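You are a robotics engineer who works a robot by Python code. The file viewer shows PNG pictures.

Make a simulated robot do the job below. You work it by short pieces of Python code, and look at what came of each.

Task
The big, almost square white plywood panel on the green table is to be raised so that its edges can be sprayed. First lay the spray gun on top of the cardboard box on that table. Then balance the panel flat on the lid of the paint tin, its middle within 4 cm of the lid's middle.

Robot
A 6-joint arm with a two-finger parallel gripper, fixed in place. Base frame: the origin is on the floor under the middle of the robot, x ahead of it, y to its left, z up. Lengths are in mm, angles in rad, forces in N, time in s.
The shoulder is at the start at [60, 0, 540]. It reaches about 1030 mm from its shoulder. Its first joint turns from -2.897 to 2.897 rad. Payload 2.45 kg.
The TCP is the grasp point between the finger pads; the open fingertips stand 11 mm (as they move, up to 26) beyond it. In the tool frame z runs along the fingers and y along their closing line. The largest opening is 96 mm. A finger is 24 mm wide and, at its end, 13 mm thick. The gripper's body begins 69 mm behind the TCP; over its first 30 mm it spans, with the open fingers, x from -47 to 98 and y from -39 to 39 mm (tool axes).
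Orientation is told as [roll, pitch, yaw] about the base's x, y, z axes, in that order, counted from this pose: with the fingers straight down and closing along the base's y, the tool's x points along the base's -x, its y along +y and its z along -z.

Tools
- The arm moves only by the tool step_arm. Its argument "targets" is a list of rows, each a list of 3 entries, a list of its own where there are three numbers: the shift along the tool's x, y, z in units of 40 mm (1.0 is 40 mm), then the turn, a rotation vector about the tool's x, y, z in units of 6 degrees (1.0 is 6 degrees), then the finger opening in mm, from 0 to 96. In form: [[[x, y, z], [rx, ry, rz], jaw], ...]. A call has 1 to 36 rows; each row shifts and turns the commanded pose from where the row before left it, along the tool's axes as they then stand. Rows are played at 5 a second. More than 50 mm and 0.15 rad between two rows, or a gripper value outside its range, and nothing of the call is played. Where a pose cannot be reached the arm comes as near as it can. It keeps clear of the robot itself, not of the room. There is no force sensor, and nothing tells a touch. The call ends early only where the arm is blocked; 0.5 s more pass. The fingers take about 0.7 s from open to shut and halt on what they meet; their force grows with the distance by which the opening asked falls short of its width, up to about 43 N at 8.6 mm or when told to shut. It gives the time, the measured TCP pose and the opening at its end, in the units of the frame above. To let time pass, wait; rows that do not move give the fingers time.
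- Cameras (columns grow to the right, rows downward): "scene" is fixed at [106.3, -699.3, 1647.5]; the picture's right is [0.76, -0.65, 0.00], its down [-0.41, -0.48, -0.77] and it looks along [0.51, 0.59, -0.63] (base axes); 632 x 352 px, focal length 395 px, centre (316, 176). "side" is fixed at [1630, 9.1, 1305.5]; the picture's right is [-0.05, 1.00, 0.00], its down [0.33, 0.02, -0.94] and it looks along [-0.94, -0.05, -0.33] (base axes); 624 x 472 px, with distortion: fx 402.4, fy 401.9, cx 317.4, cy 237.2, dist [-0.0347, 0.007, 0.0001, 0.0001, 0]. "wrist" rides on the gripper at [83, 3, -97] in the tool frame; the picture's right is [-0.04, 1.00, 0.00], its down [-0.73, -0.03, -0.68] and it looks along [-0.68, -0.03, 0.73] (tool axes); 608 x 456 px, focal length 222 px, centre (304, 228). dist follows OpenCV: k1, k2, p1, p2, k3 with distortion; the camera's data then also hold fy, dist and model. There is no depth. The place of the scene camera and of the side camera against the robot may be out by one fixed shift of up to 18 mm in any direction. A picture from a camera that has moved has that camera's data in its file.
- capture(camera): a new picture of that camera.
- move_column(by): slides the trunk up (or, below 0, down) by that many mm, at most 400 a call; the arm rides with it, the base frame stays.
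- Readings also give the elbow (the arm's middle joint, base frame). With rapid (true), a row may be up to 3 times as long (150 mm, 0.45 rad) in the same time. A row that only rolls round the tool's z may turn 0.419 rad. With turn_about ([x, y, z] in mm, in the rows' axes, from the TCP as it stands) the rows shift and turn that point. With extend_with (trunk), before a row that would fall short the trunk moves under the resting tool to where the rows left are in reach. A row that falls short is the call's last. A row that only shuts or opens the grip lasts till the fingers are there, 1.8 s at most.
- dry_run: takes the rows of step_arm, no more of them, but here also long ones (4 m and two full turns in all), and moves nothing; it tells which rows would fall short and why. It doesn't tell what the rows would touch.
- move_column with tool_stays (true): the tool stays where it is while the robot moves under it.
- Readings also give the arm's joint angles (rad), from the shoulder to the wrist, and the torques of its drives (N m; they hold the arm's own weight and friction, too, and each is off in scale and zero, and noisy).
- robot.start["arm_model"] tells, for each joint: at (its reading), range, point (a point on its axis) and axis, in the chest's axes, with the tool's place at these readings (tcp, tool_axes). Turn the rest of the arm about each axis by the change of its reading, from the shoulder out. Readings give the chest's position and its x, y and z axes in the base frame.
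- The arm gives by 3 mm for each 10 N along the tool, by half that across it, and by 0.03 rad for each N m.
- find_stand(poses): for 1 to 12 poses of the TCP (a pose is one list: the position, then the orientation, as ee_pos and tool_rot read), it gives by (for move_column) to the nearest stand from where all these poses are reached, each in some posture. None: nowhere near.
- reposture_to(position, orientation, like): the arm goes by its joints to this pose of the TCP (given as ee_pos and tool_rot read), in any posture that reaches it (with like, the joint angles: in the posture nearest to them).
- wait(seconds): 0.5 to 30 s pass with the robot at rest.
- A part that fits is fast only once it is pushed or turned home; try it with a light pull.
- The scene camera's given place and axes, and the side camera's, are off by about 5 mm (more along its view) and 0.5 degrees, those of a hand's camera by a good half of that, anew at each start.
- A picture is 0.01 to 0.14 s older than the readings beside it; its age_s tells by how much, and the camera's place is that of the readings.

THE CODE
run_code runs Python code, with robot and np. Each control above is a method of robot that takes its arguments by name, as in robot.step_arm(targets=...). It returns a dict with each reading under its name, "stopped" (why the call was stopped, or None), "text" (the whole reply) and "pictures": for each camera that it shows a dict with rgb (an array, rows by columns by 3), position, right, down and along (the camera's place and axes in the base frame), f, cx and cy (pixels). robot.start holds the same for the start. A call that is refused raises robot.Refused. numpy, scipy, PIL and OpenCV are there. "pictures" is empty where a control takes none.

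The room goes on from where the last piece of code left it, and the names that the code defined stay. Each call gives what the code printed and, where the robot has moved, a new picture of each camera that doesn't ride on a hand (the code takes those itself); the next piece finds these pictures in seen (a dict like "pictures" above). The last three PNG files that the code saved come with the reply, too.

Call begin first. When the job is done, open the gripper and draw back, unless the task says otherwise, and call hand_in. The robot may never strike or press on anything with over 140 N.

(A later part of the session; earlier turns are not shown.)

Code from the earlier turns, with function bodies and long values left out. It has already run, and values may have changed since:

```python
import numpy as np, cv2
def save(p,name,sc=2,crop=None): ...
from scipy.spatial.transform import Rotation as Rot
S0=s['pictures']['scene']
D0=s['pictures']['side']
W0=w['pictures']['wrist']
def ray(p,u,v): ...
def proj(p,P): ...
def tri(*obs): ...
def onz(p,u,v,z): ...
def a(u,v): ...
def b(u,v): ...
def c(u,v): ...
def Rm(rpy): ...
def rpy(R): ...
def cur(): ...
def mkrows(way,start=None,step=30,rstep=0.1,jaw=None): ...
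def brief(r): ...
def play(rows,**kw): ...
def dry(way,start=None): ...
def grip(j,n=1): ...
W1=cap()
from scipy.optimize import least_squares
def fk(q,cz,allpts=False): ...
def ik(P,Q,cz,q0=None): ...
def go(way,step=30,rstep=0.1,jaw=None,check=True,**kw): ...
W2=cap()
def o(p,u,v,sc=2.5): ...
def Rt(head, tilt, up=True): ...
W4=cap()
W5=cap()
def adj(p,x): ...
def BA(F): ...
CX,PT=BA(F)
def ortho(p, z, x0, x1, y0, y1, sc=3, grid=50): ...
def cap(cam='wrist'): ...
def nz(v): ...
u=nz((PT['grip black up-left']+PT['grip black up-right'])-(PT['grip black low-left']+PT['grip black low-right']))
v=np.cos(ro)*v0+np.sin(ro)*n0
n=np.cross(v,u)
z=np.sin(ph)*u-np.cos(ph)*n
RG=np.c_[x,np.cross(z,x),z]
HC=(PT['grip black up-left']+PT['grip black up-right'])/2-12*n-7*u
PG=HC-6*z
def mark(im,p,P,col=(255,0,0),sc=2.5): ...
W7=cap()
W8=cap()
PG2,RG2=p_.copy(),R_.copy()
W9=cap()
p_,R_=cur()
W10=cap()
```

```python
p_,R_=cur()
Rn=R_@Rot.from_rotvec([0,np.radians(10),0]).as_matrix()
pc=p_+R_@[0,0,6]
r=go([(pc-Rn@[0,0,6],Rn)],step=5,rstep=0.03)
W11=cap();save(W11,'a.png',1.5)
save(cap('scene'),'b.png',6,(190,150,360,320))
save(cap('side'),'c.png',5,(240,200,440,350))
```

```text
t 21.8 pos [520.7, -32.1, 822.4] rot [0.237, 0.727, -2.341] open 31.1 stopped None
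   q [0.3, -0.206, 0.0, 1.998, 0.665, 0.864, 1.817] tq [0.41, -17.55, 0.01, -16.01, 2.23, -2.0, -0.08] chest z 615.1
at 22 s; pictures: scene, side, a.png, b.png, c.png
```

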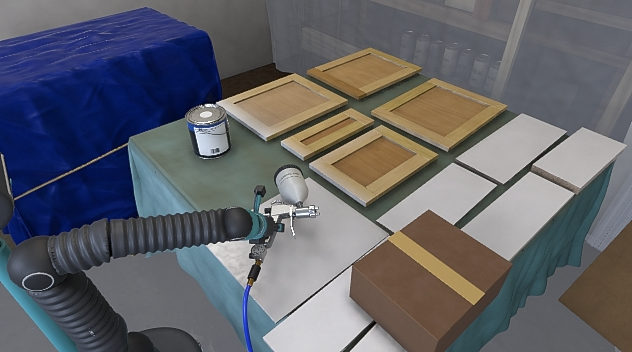

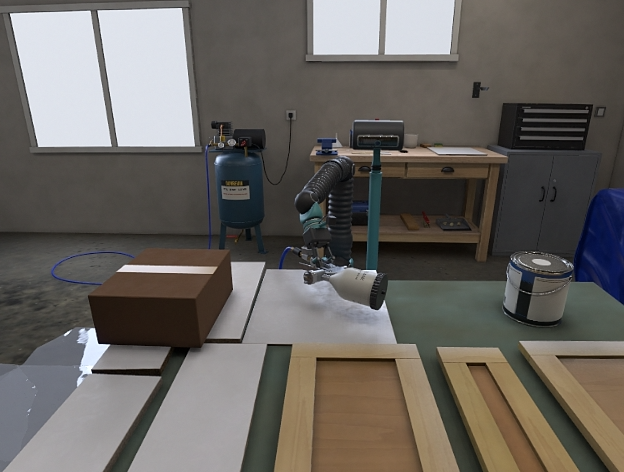

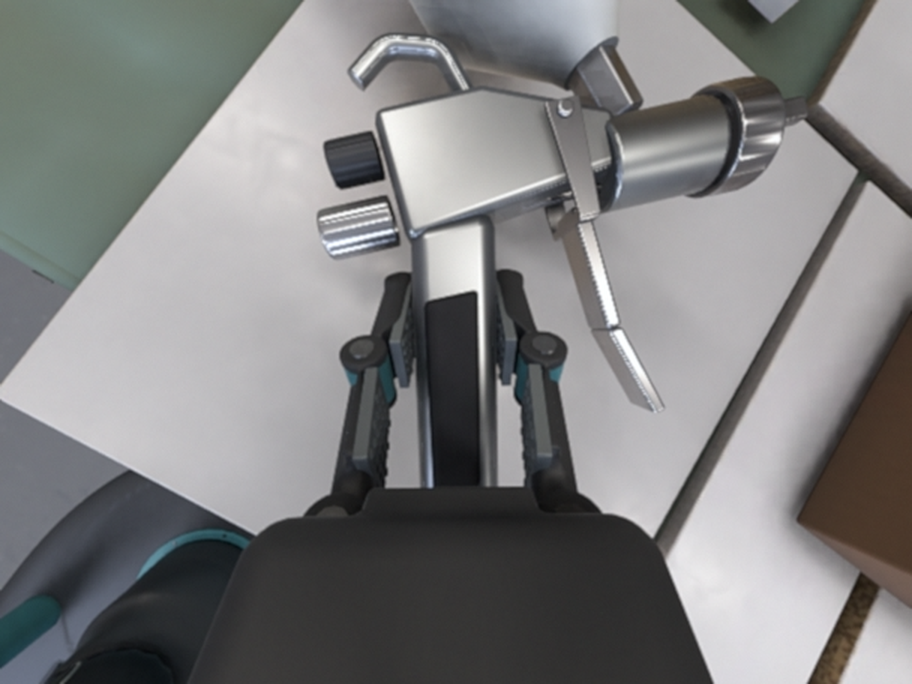

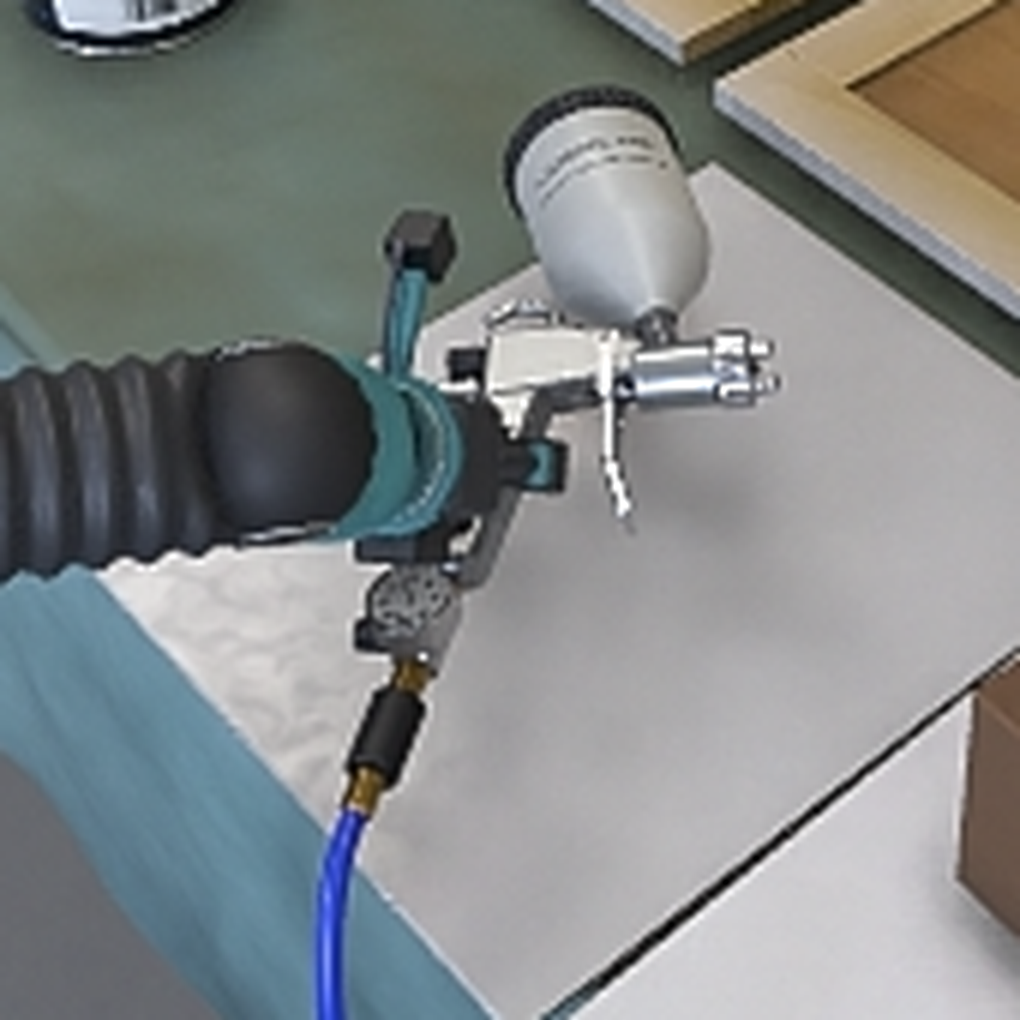

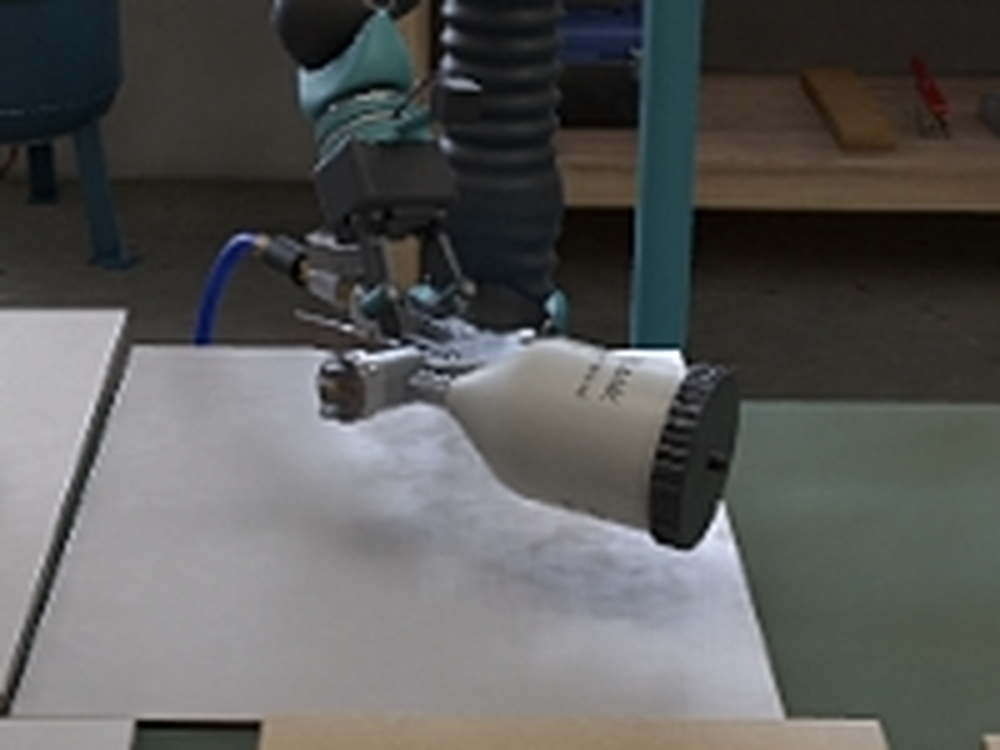

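```python
A11=adj(W11,CX)
obs={'pivot':(565,105),'body rear bottom':(413,232),'body rear top':(380,112),'trigger tip':(658,410),'grip black up-left':(477,293),'grip black up-right':(428,303),'nozzle':(802,104)}
p_,R_=cur()
def f(x):
    Rg=Rot.from_rotvec(x[3:]).as_matrix();res=[]
    for k,(a_,b_) in obs.items():
        res+=list(proj(A11,Rg@(PT[k]-HC)+HC+x[:3])-((np.array([a_,b_])+.5)/1.5-.5))
    return res
so=least_squares(f,[0,0,42,0,0,0],x_scale=[1,1,1,.01,.01,.01]);print(so.x[:3].round(1),np.degrees(so.x[3:]).round(1),np.round(so.fun,1))
Rg=Rot.from_rotvec(so.x[3:]).as_matrix()
print('rel turn in tool',np.degrees(Rot.from_matrix((R_.T@Rg)@RG2).as_rotvec()))
# cup lid centre at start
print('lid',tri(b(957,760),a(718,455)))
print('neighbour corner',onz(adj(W4,CX),369/2.5,534/2.5,758),tri(o(adj(W4,CX),369,534),a(657,845)))
for P in [a(1281,660),a(1092,878),a(1072,523),a(880,661)]: print(onz(*P,880))
```

```text
[ 1.9  1.3 47. ] [-6.2 -2.3 -1. ] [ 1.4 -0.9 -0.3  1.  -0.4  0.9  0.6 -1.6 -1.  -0.3 -0.7 -0.1  0.3  1.1]
rel turn in tool [ -4.80071756 -11.70771269  -3.52391858]
lid (array([698.1, 133.2, 792.3]), [1.3, 1.3])
neighbour corner [ 334.3 -243.2  758. ] (array([ 329.1, -249.5,  751.2]), [1.0, 1.0])
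[ 860.  -553.3  880. ]
[ 542.3 -563.3  880. ]
[ 863.3 -305.3  880. ]
[ 566.5 -300.6  880. ]
at 22 s; pictures: none, as the robot has not moved
```

```python
G0=np.c_[u,v,n]
p_,R_=cur();Gc=Rg@G0;HCc=HC+so.x[:3]
TG=Gc.T@R_;tG=Gc.T@(p_-HCc)
def Gf(head,pitch,roll):
    h,pi_,ro=np.radians([head,pitch,roll])
    u_=np.array([np.cos(h)*np.cos(pi_),np.sin(h)*np.cos(pi_),np.sin(pi_)]);v0=np.array([np.sin(h),-np.cos(h),0]);n0=np.cross(v0,u_)
    v_=np.cos(ro)*v0+np.sin(ro)*n0
    return np.c_[u_,v_,np.cross(v_,u_)]
def gun(P,head,pitch=6,roll=11):
    G=Gf(head,pitch,roll);return (np.array(P)+G@tG,G@TG)
way=[gun([515,-35,880],38,5,14),gun([470,-150,950],20),gun([470,-330,965],-5),gun([608,-400,960],-15),gun([608,-400,912],-15)]
q=None
for P,Q in way:
    q,e=ik(P,Q,615,q);print(P.round(),rpy(Q).round(2),q,e)
r=go(way[:2],step=14,rstep=0.05)
W12=cap();save(W12,'a.png',1.5)
```

```text
[511. -37. 880.] [ 0.19  0.77 -2.36] [ 0.35  -0.222  0.     1.88   0.685  1.023  1.859] 0.0
[ 466. -150.  950.] [ 0.12  0.79 -2.72] [ 0.651 -0.247  0.     1.723  0.657  1.188  2.017] 0.0
[ 466. -329.  965.] [0.12 0.79 3.13] [ 0.88  -0.063  0.     1.512  0.549  1.093  2.221] 0.0
[ 604. -398.  960.] [0.12 0.79 2.95] [0.716 0.278 0.    1.108 0.306 1.011 2.601] 0.0
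[ 604. -398.  912.] [0.12 0.79 2.95] [0.716 0.248 0.    1.277 0.338 0.879 2.547] 0.0
t 26.6 pos [464.6, -150.2, 952.0] rot [0.117, 0.799, -2.718] open 31.1 stopped None
   q [0.656, -0.248, 0.0, 1.721, 0.665, 1.192, 2.011] tq [0.3, -16.02, -0.06, -15.63, 2.67, -2.48, -0.09] chest z 615.1
at 27 s; pictures: scene, side, a.png
```

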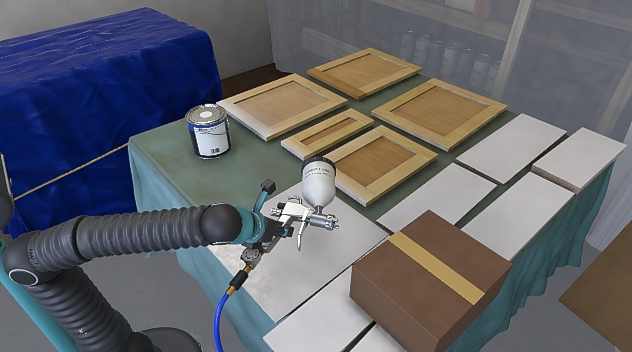

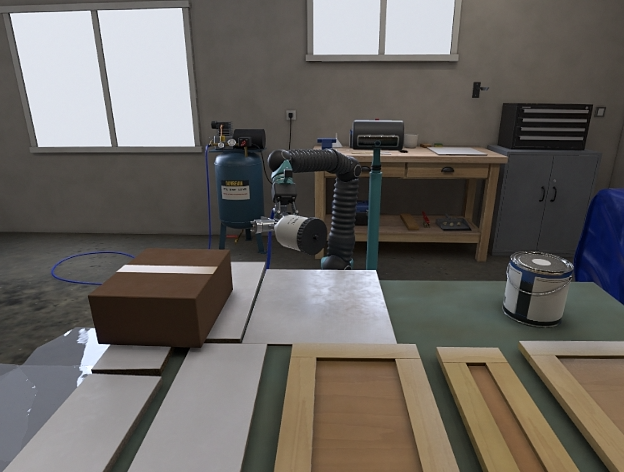

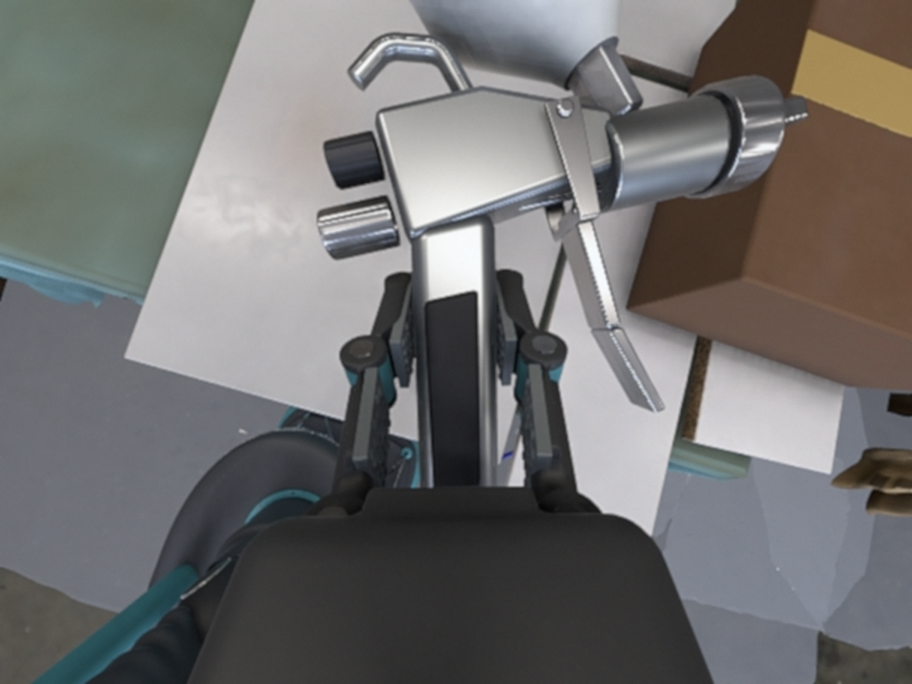

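```python
r=go([gun([470,-340,968],-5)],step=14,rstep=0.05)
W13=cap();save(W13,'a.png',2)
save(cap('scene'),'b.png',3.5,(150,130,520,352))
```

```text
t 29.9 pos [464.2, -338.3, 965.4] rot [0.1, 0.791, 3.12] open 31.1 stopped None
   q [0.901, -0.04, 0.0, 1.484, 0.565, 1.119, 2.208] tq [0.24, -24.91, 0.05, -15.92, 2.22, -3.07, -0.16] chest z 615.1
at 30 s; pictures: scene, side, a.png, b.png
```

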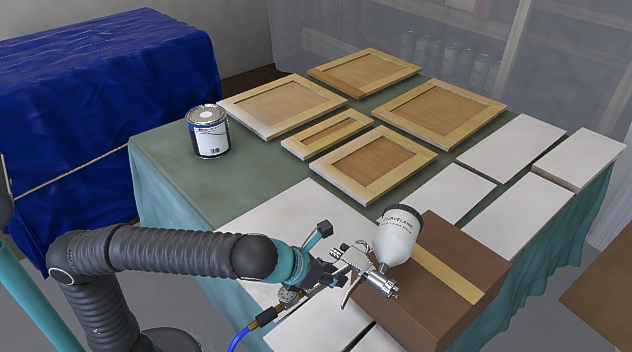

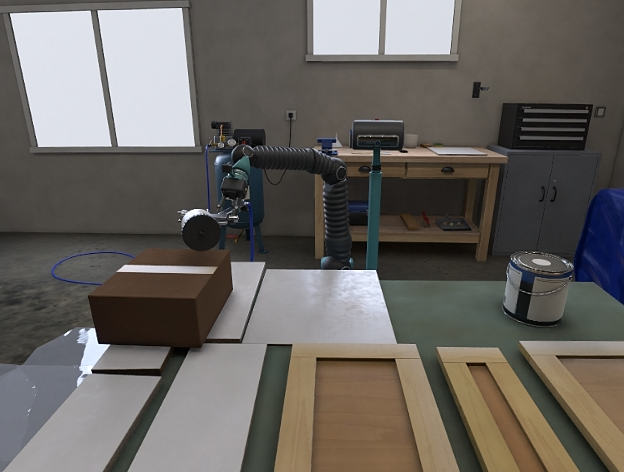

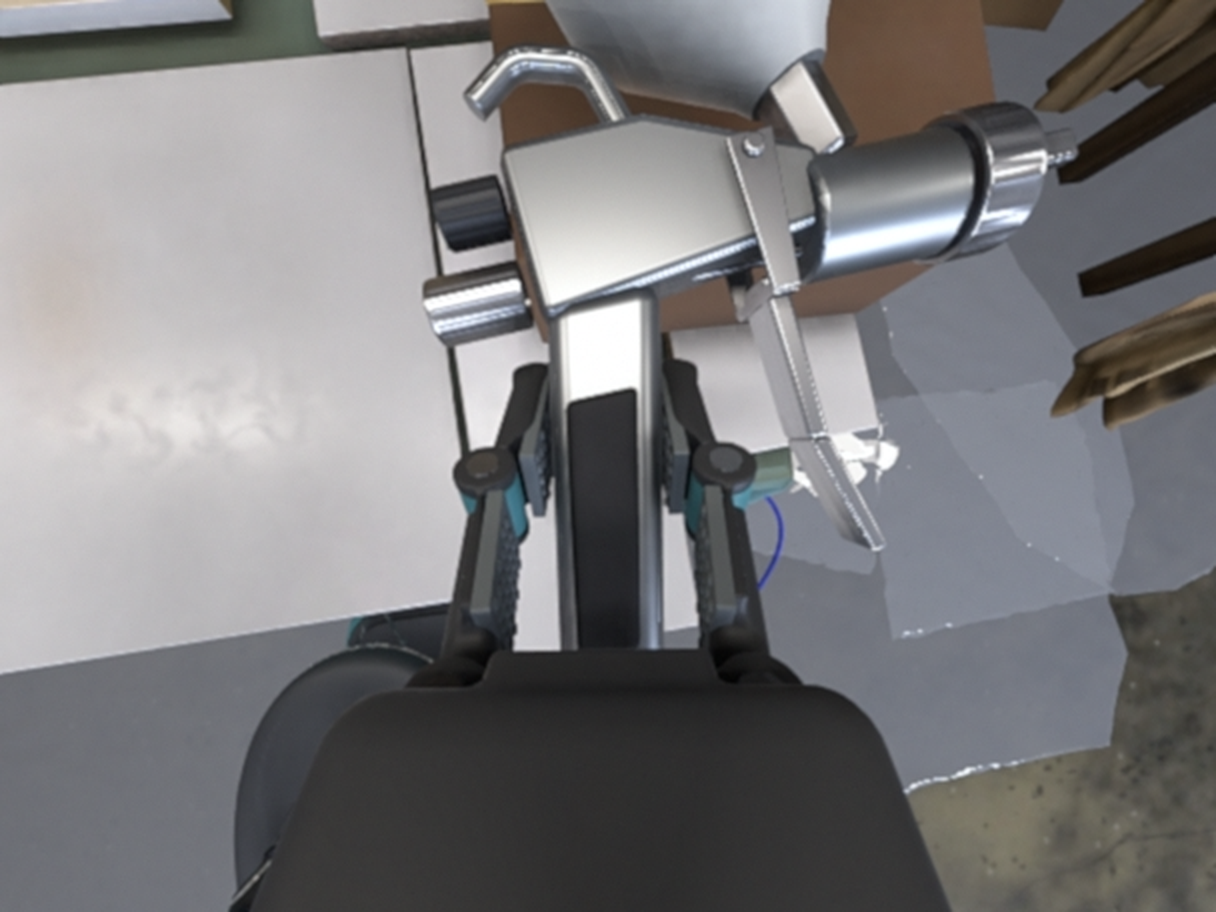

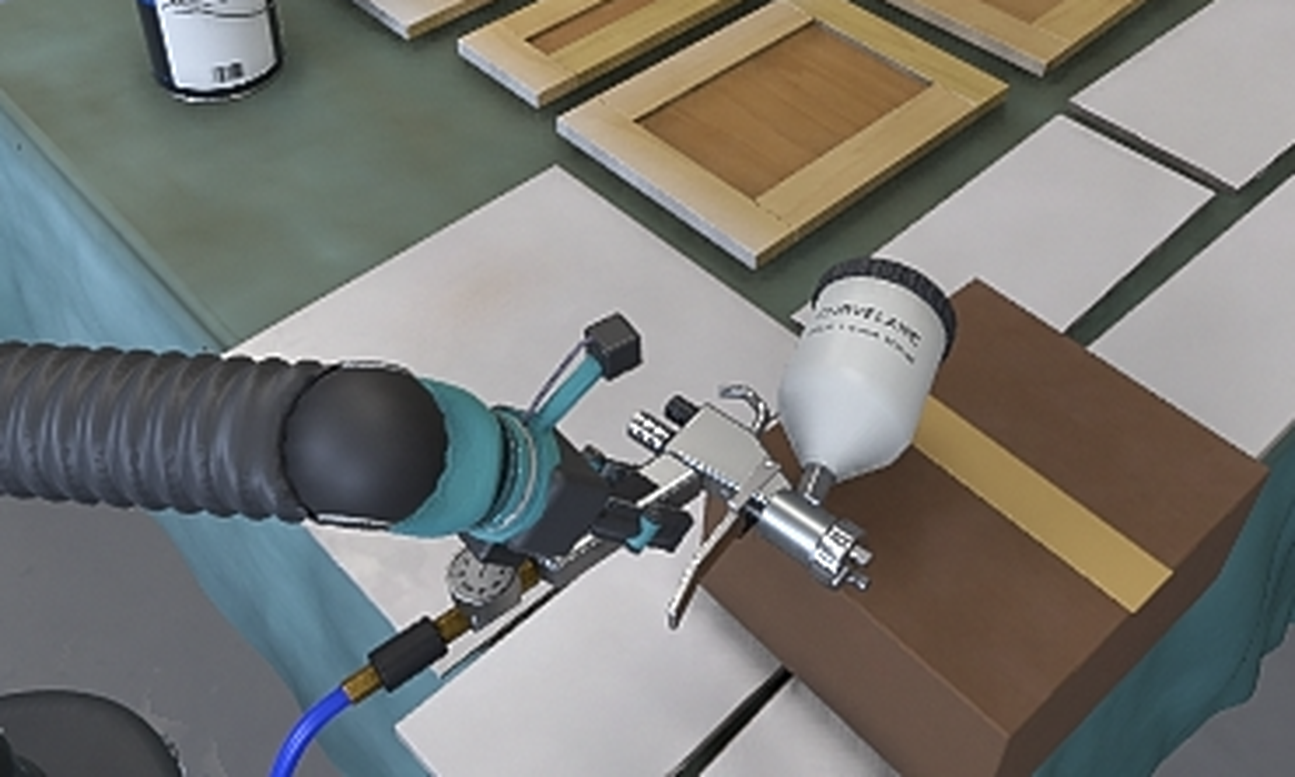

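```python
def oa(p,u_,v_,sc=2.5): return o(adj(p,CX),u_,v_,sc)
print('box NL top',tri(oa(W12,742,278,1.5),oa(W2,226,580),oa(W1,108,697),oa(W0,32,777,2)))
print('box NL bot',tri(oa(W12,628,306,1.5),oa(W2,347,459),oa(W1,279,524),oa(W5,1222,630)))
r=go([gun([610,-402,955],-15,6,9)],step=14,rstep=0.05)
W14=cap();save(W14,'a.png',2)
save(cap('scene'),'b.png',3.5,(200,130,570,352))
save(cap('side'),'c.png',5,(60,170,300,370))
```

```text
box NL top (array([ 561.6, -311. ,  883.9]), [2.0, 1.5, 0.2, 1.0])
box NL bot (array([ 563.1, -313.8,  756.6]), [1.9, 1.3, 1.0, 1.6])
t 32.9 pos [607.1, -401.5, 955.8] rot [0.072, 0.8, 2.922] open 31.1 stopped None
   q [0.728, 0.29, 0.0, 1.103, 0.342, 1.014, 2.595] tq [0.04, -37.86, -0.02, -16.2, 1.32, -4.21, -0.18] chest z 615.1
at 33 s; pictures: scene, side, a.png, b.png, c.png
```

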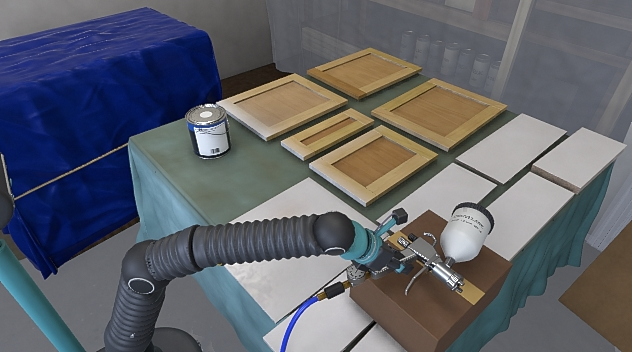

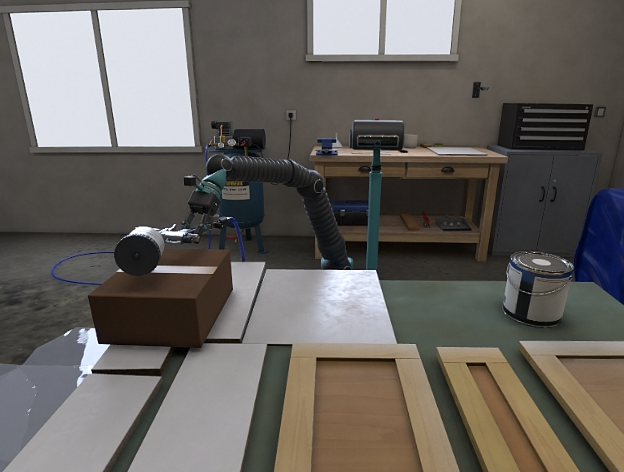

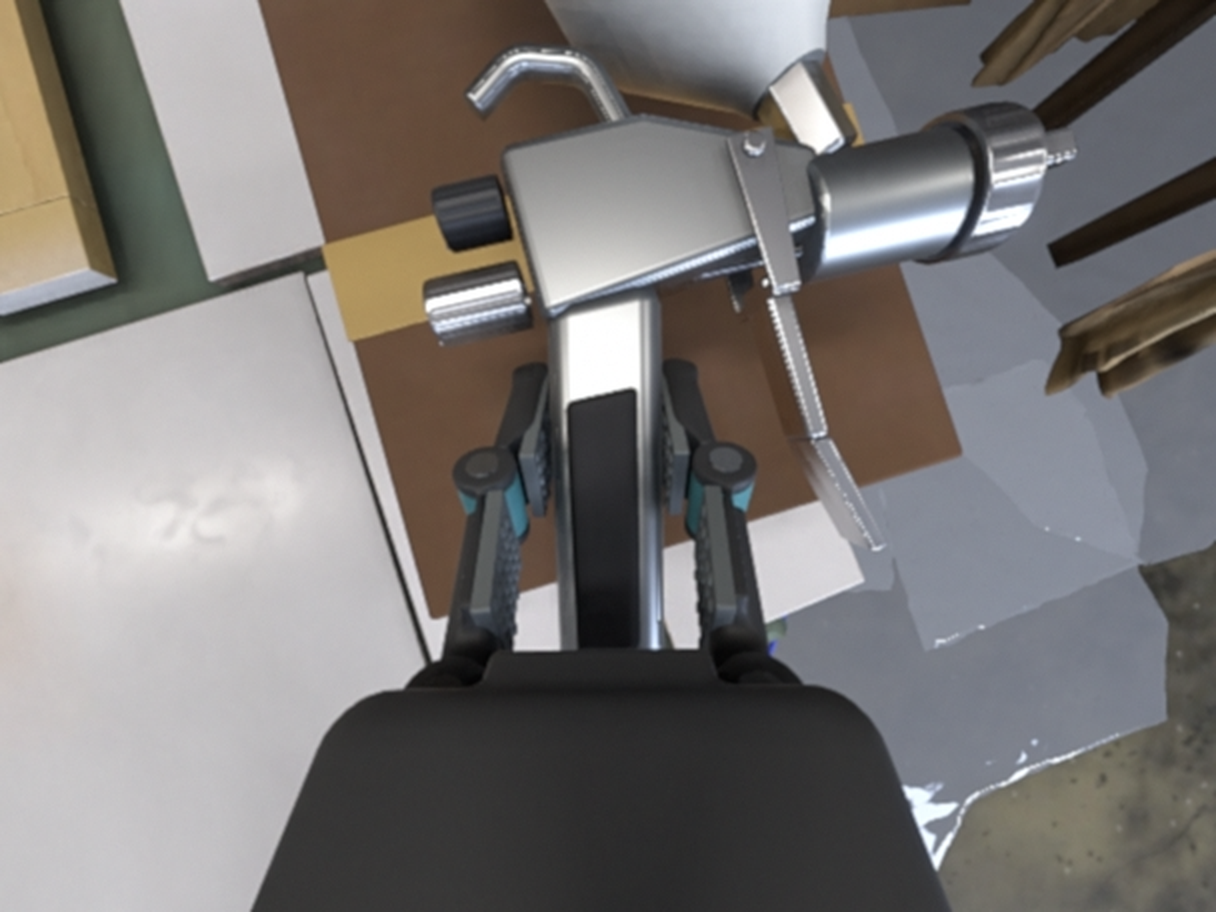

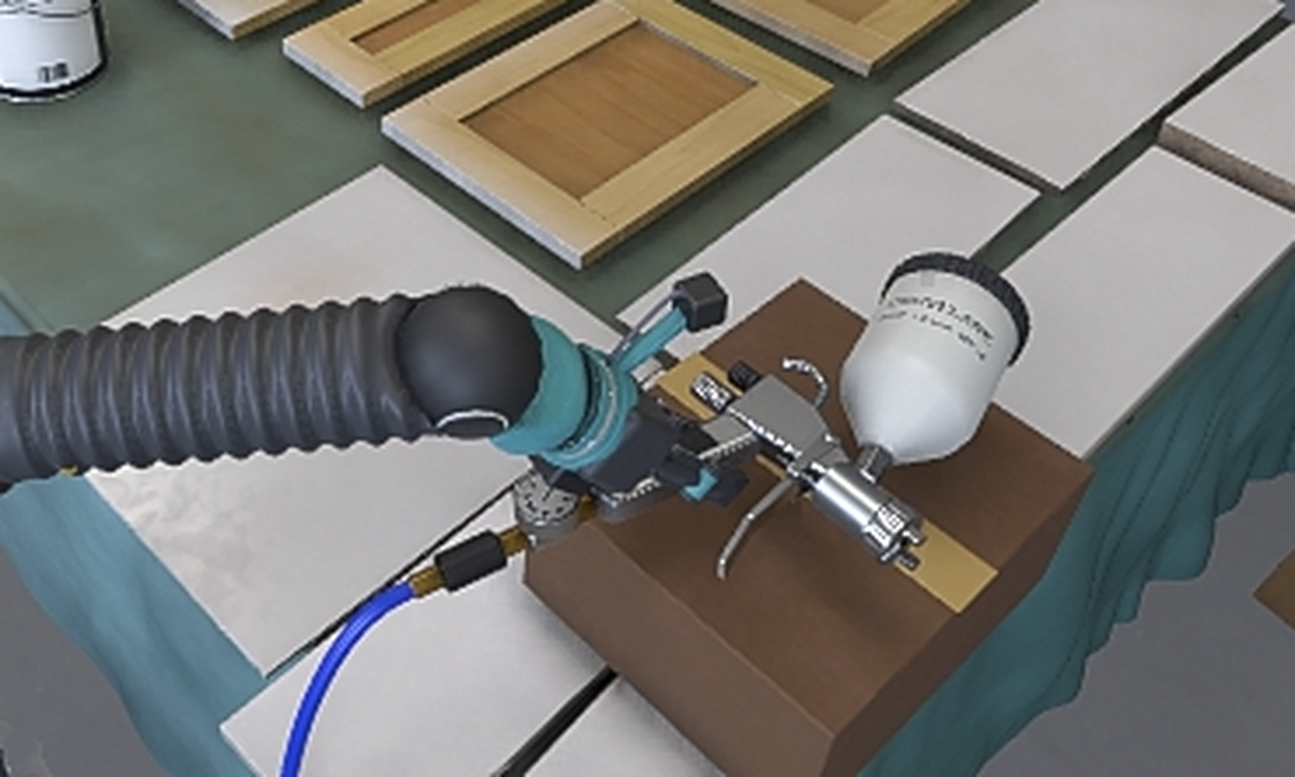

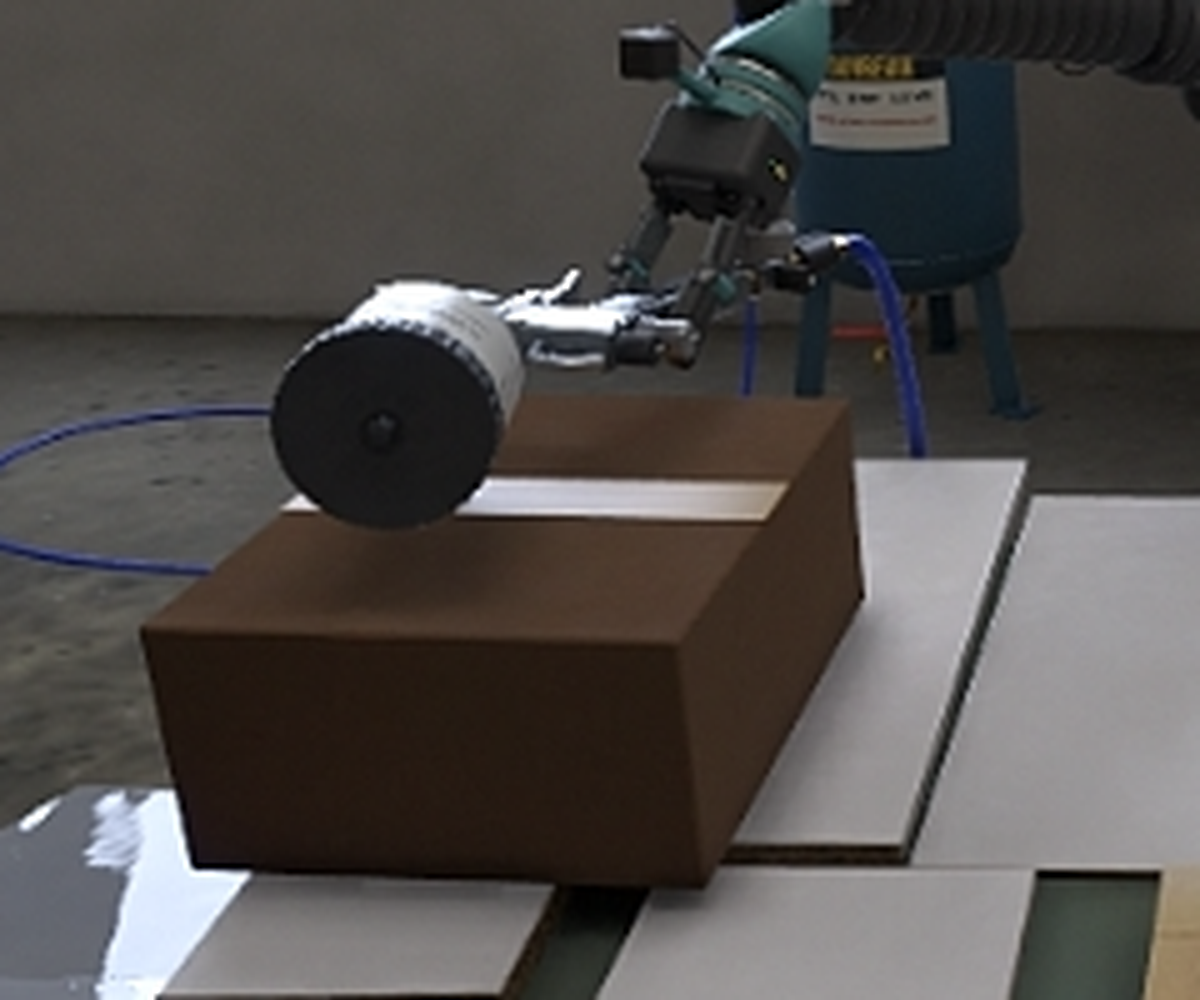

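```python
print('NL',tri(oa(W14,431,617,2),oa(W2,226,580),oa(W12,742,278,1.5)),'NR',onz(*oa(W14,962,455,2),884))
print('lid',tri((D0,381/5+60,430/5+170),(S0,965/3.5+200,300/3.5+130)))
r=go([gun([602,-402,926],-15,6,8)],step=8,rstep=0.05)
W15=cap();save(W15,'a.png',2)
save(cap('scene'),'b.png',3.5,(200,130,570,352))
save(cap('side'),'c.png',5,(60,170,300,370))
```

```text
NL (array([ 562.1, -311.4,  883.3]), [1.6, 1.3, 2.2]) NR [ 561.3 -559.6  884. ]
lid (array([ 835.5, -435.2,  972.3]), [6.1, 6.1])
t 35.1 pos [598.1, -399.6, 927.8] rot [0.053, 0.797, 2.911] open 31.1 stopped None
   q [0.738, 0.255, 0.0, 1.222, 0.38, 0.949, 2.548] tq [-0.08, -37.22, -0.08, -16.43, 1.41, -4.11, -0.19] chest z 615.1
at 35 s; pictures: scene, side, a.png, b.png, c.png
```

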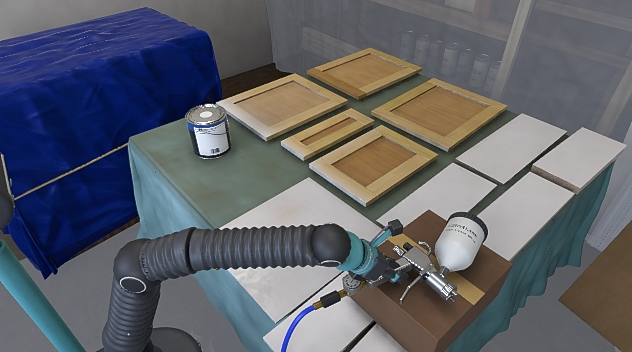

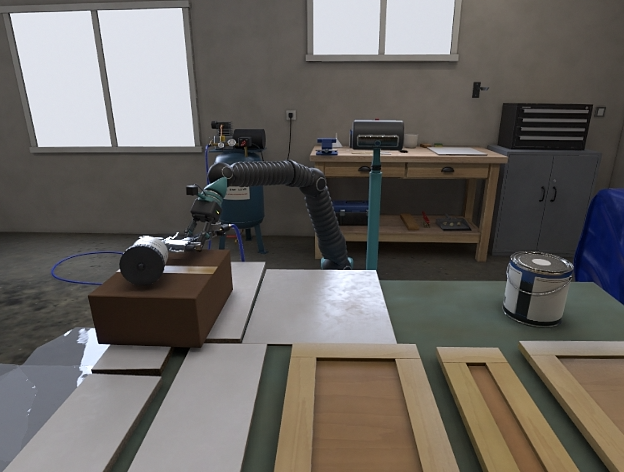

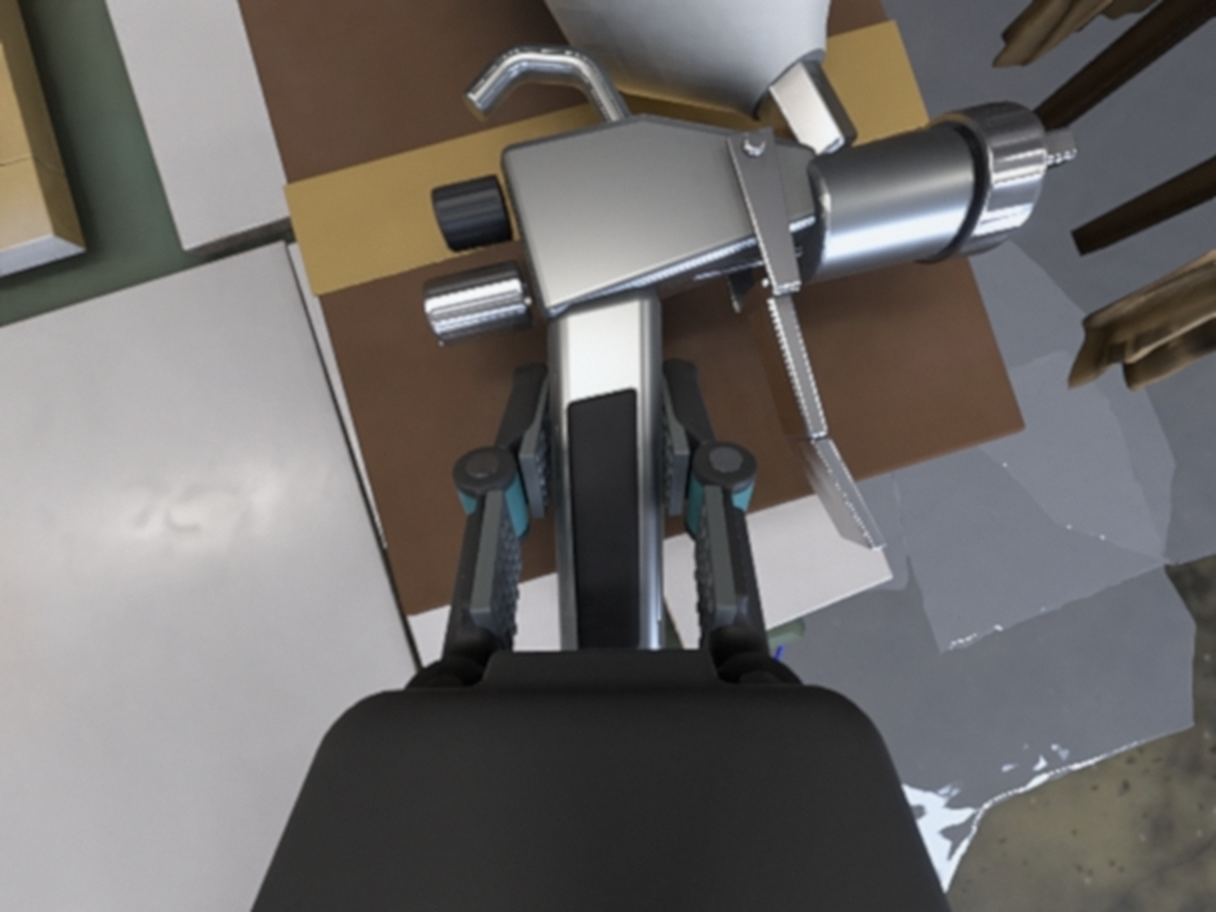

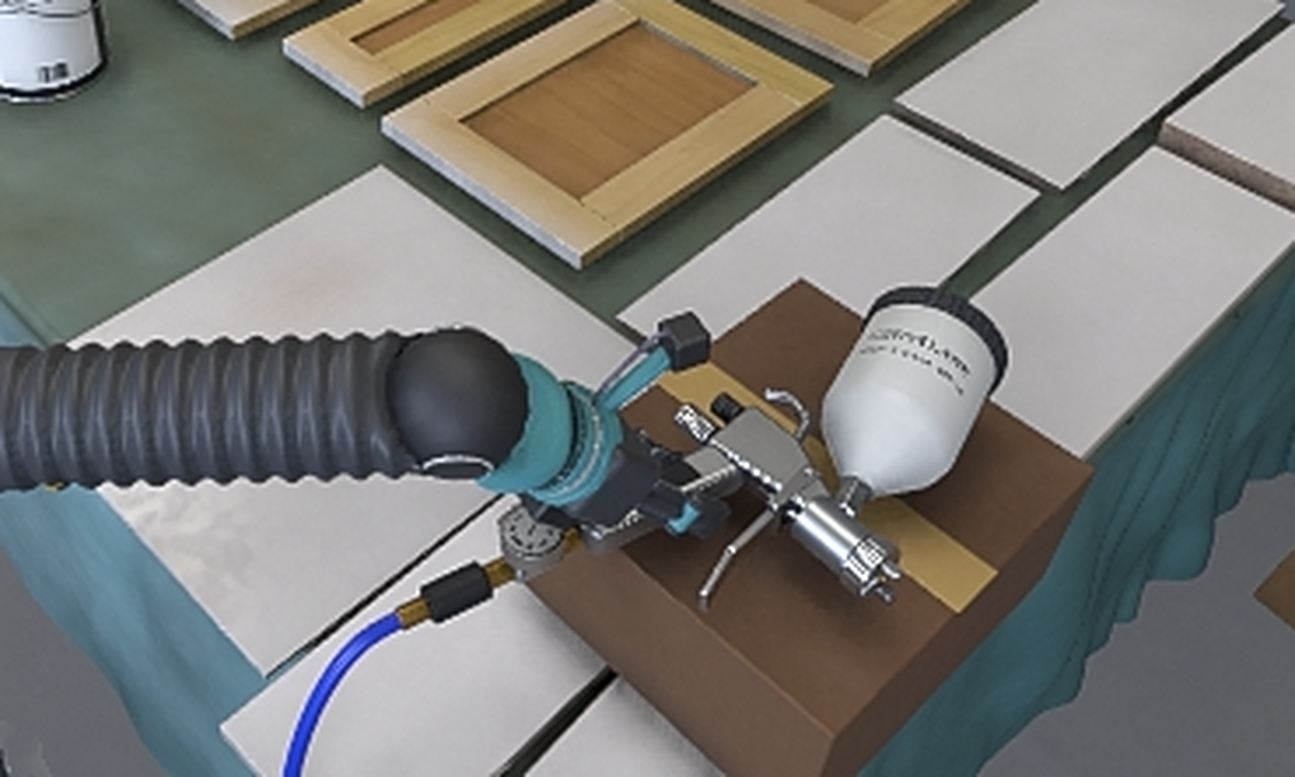

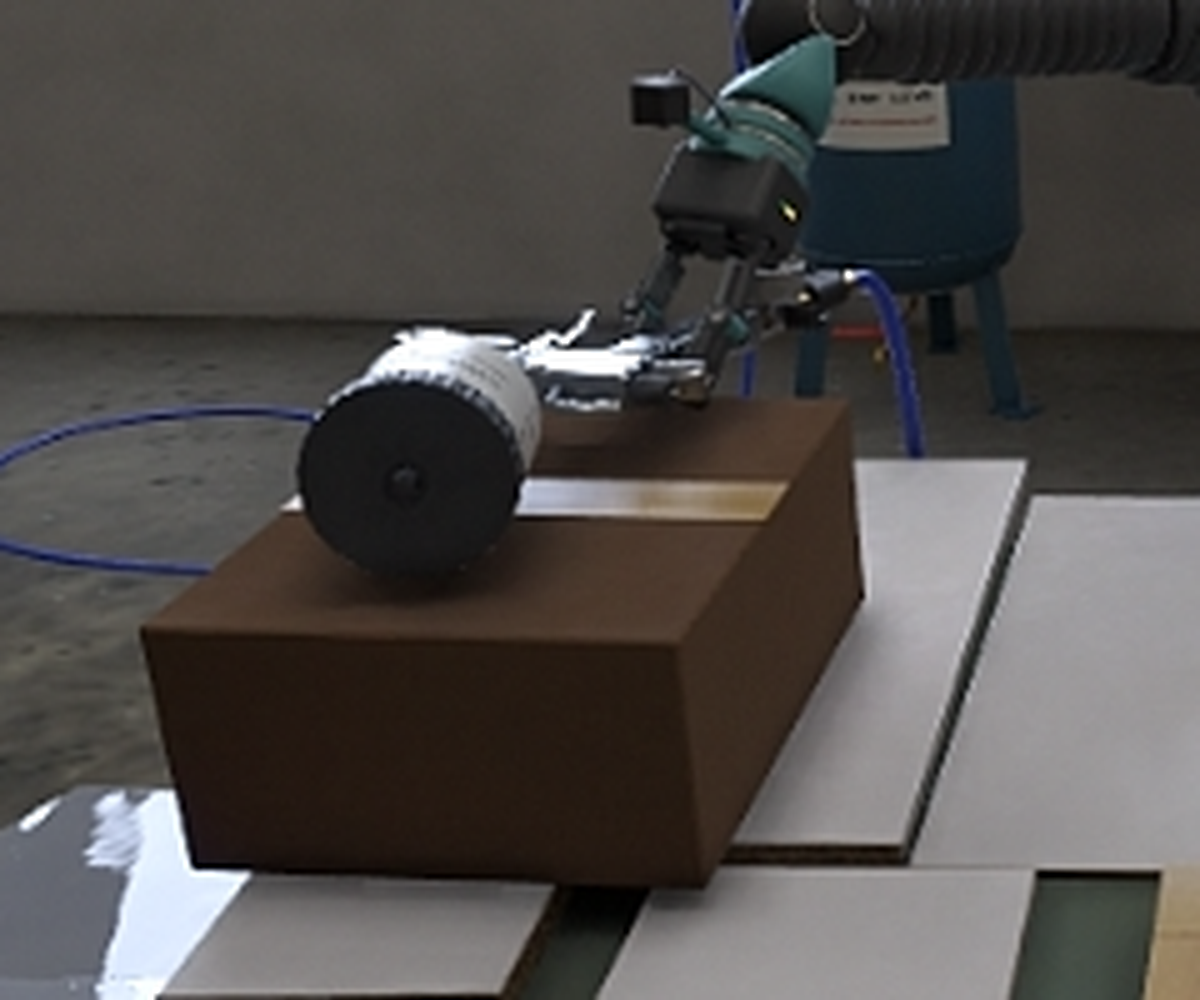

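```python
p_,R_=cur()
r=go([(np.array([604,-401,913]),R_)],step=4,rstep=0.05)
W16=cap();save(W16,'a.png',2)
save(cap('side'),'c.png',5,(60,170,300,370))
```

```text
t 36.2 pos [604.8, -400.7, 916.1] rot [0.06, 0.82, 2.914] open 31.1 stopped None
   q [0.735, 0.251, 0.0, 1.269, 0.401, 0.888, 2.524] tq [-0.54, -31.29, 0.09, -13.82, 1.0, -2.51, -0.16] chest z 615.2
at 36 s; pictures: scene, side, a.png, c.png
```

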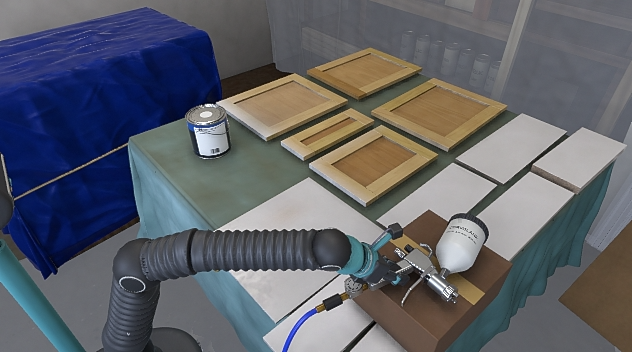

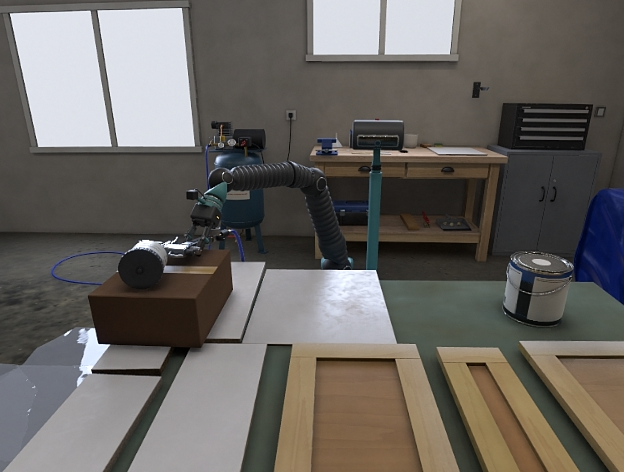

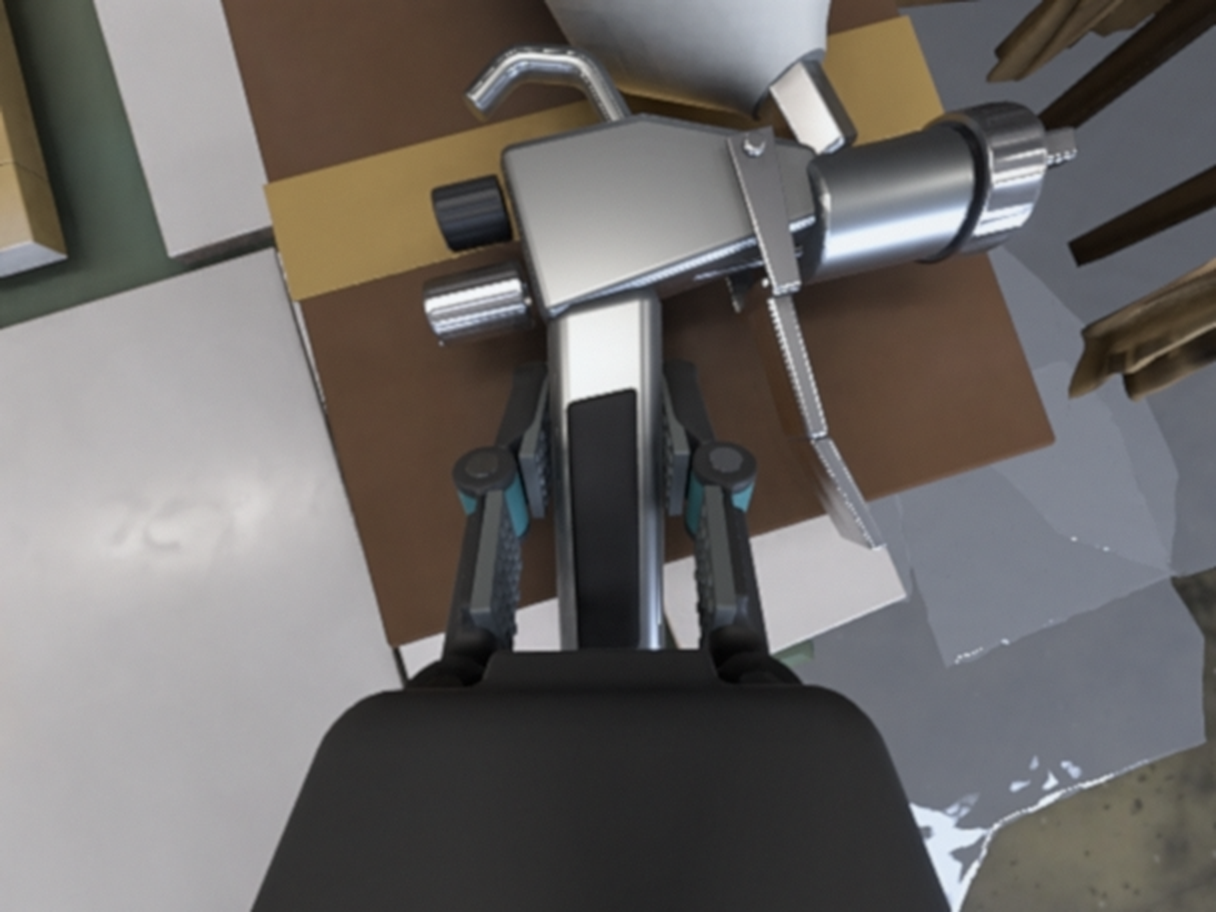

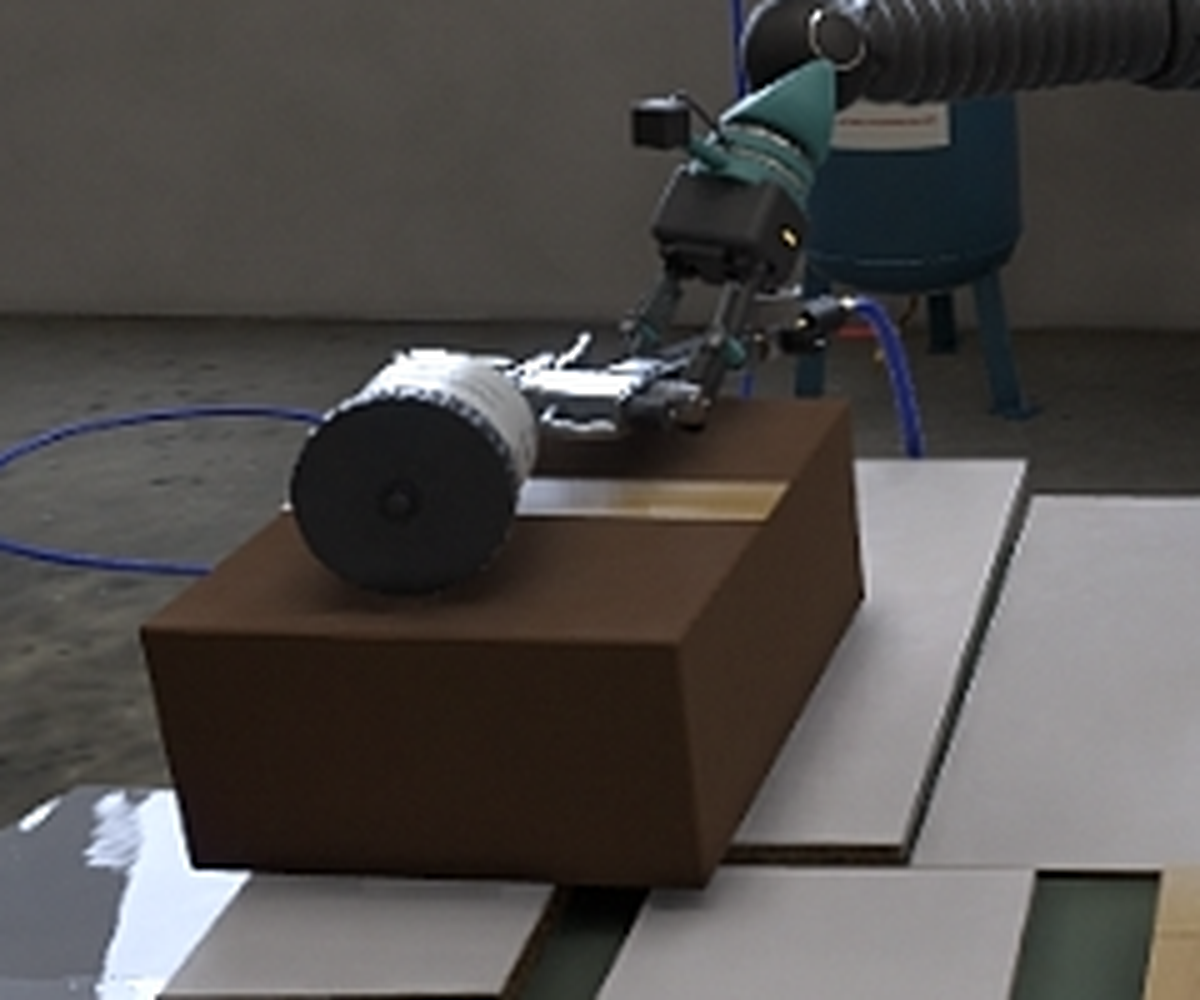

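```python
p_,R_=cur()
r=go([(p_+[0,0,-3],R_)],step=2)
play([[[0,0,0],[0,0,0],j] for j in (27,27,31,31,35,35,35)])
W17=cap();save(W17,'a.png',2)
play([[[0,0,0],[0,0,0],j] for j in (39,43,47,47)])
W18=cap();save(W18,'b.png',2)
save(cap('side'),'c.png',5,(60,170,300,370))
```

```text
t 36.9 pos [603.6, -401.4, 915.7] rot [0.055, 0.825, 2.91] open 31.1 stopped None
   q [0.737, 0.25, 0.0, 1.274, 0.41, 0.881, 2.519] tq [-0.02, -25.44, 0.0, -10.13, 0.27, -0.71, -0.23] chest z 615.3
t 39.1 pos [603.2, -402.2, 914.9] rot [0.047, 0.806, 2.907] open 34.6 stopped None
   q [0.735, 0.262, 0.0, 1.251, 0.394, 0.911, 2.536] tq [-0.57, -21.08, 0.06, -7.35, 0.2, -0.08, -0.18] chest z 615.1
t 40.3 pos [603.5, -400.6, 915.5] rot [0.046, 0.808, 2.905] open 47.6 stopped None
   q [0.737, 0.26, 0.0, 1.258, 0.398, 0.904, 2.532] tq [-0.16, -23.18, -0.01, -8.17, 0.02, -0.19, -0.16] chest z 615.1
at 40 s; pictures: scene, side, a.png, b.png, c.png
```

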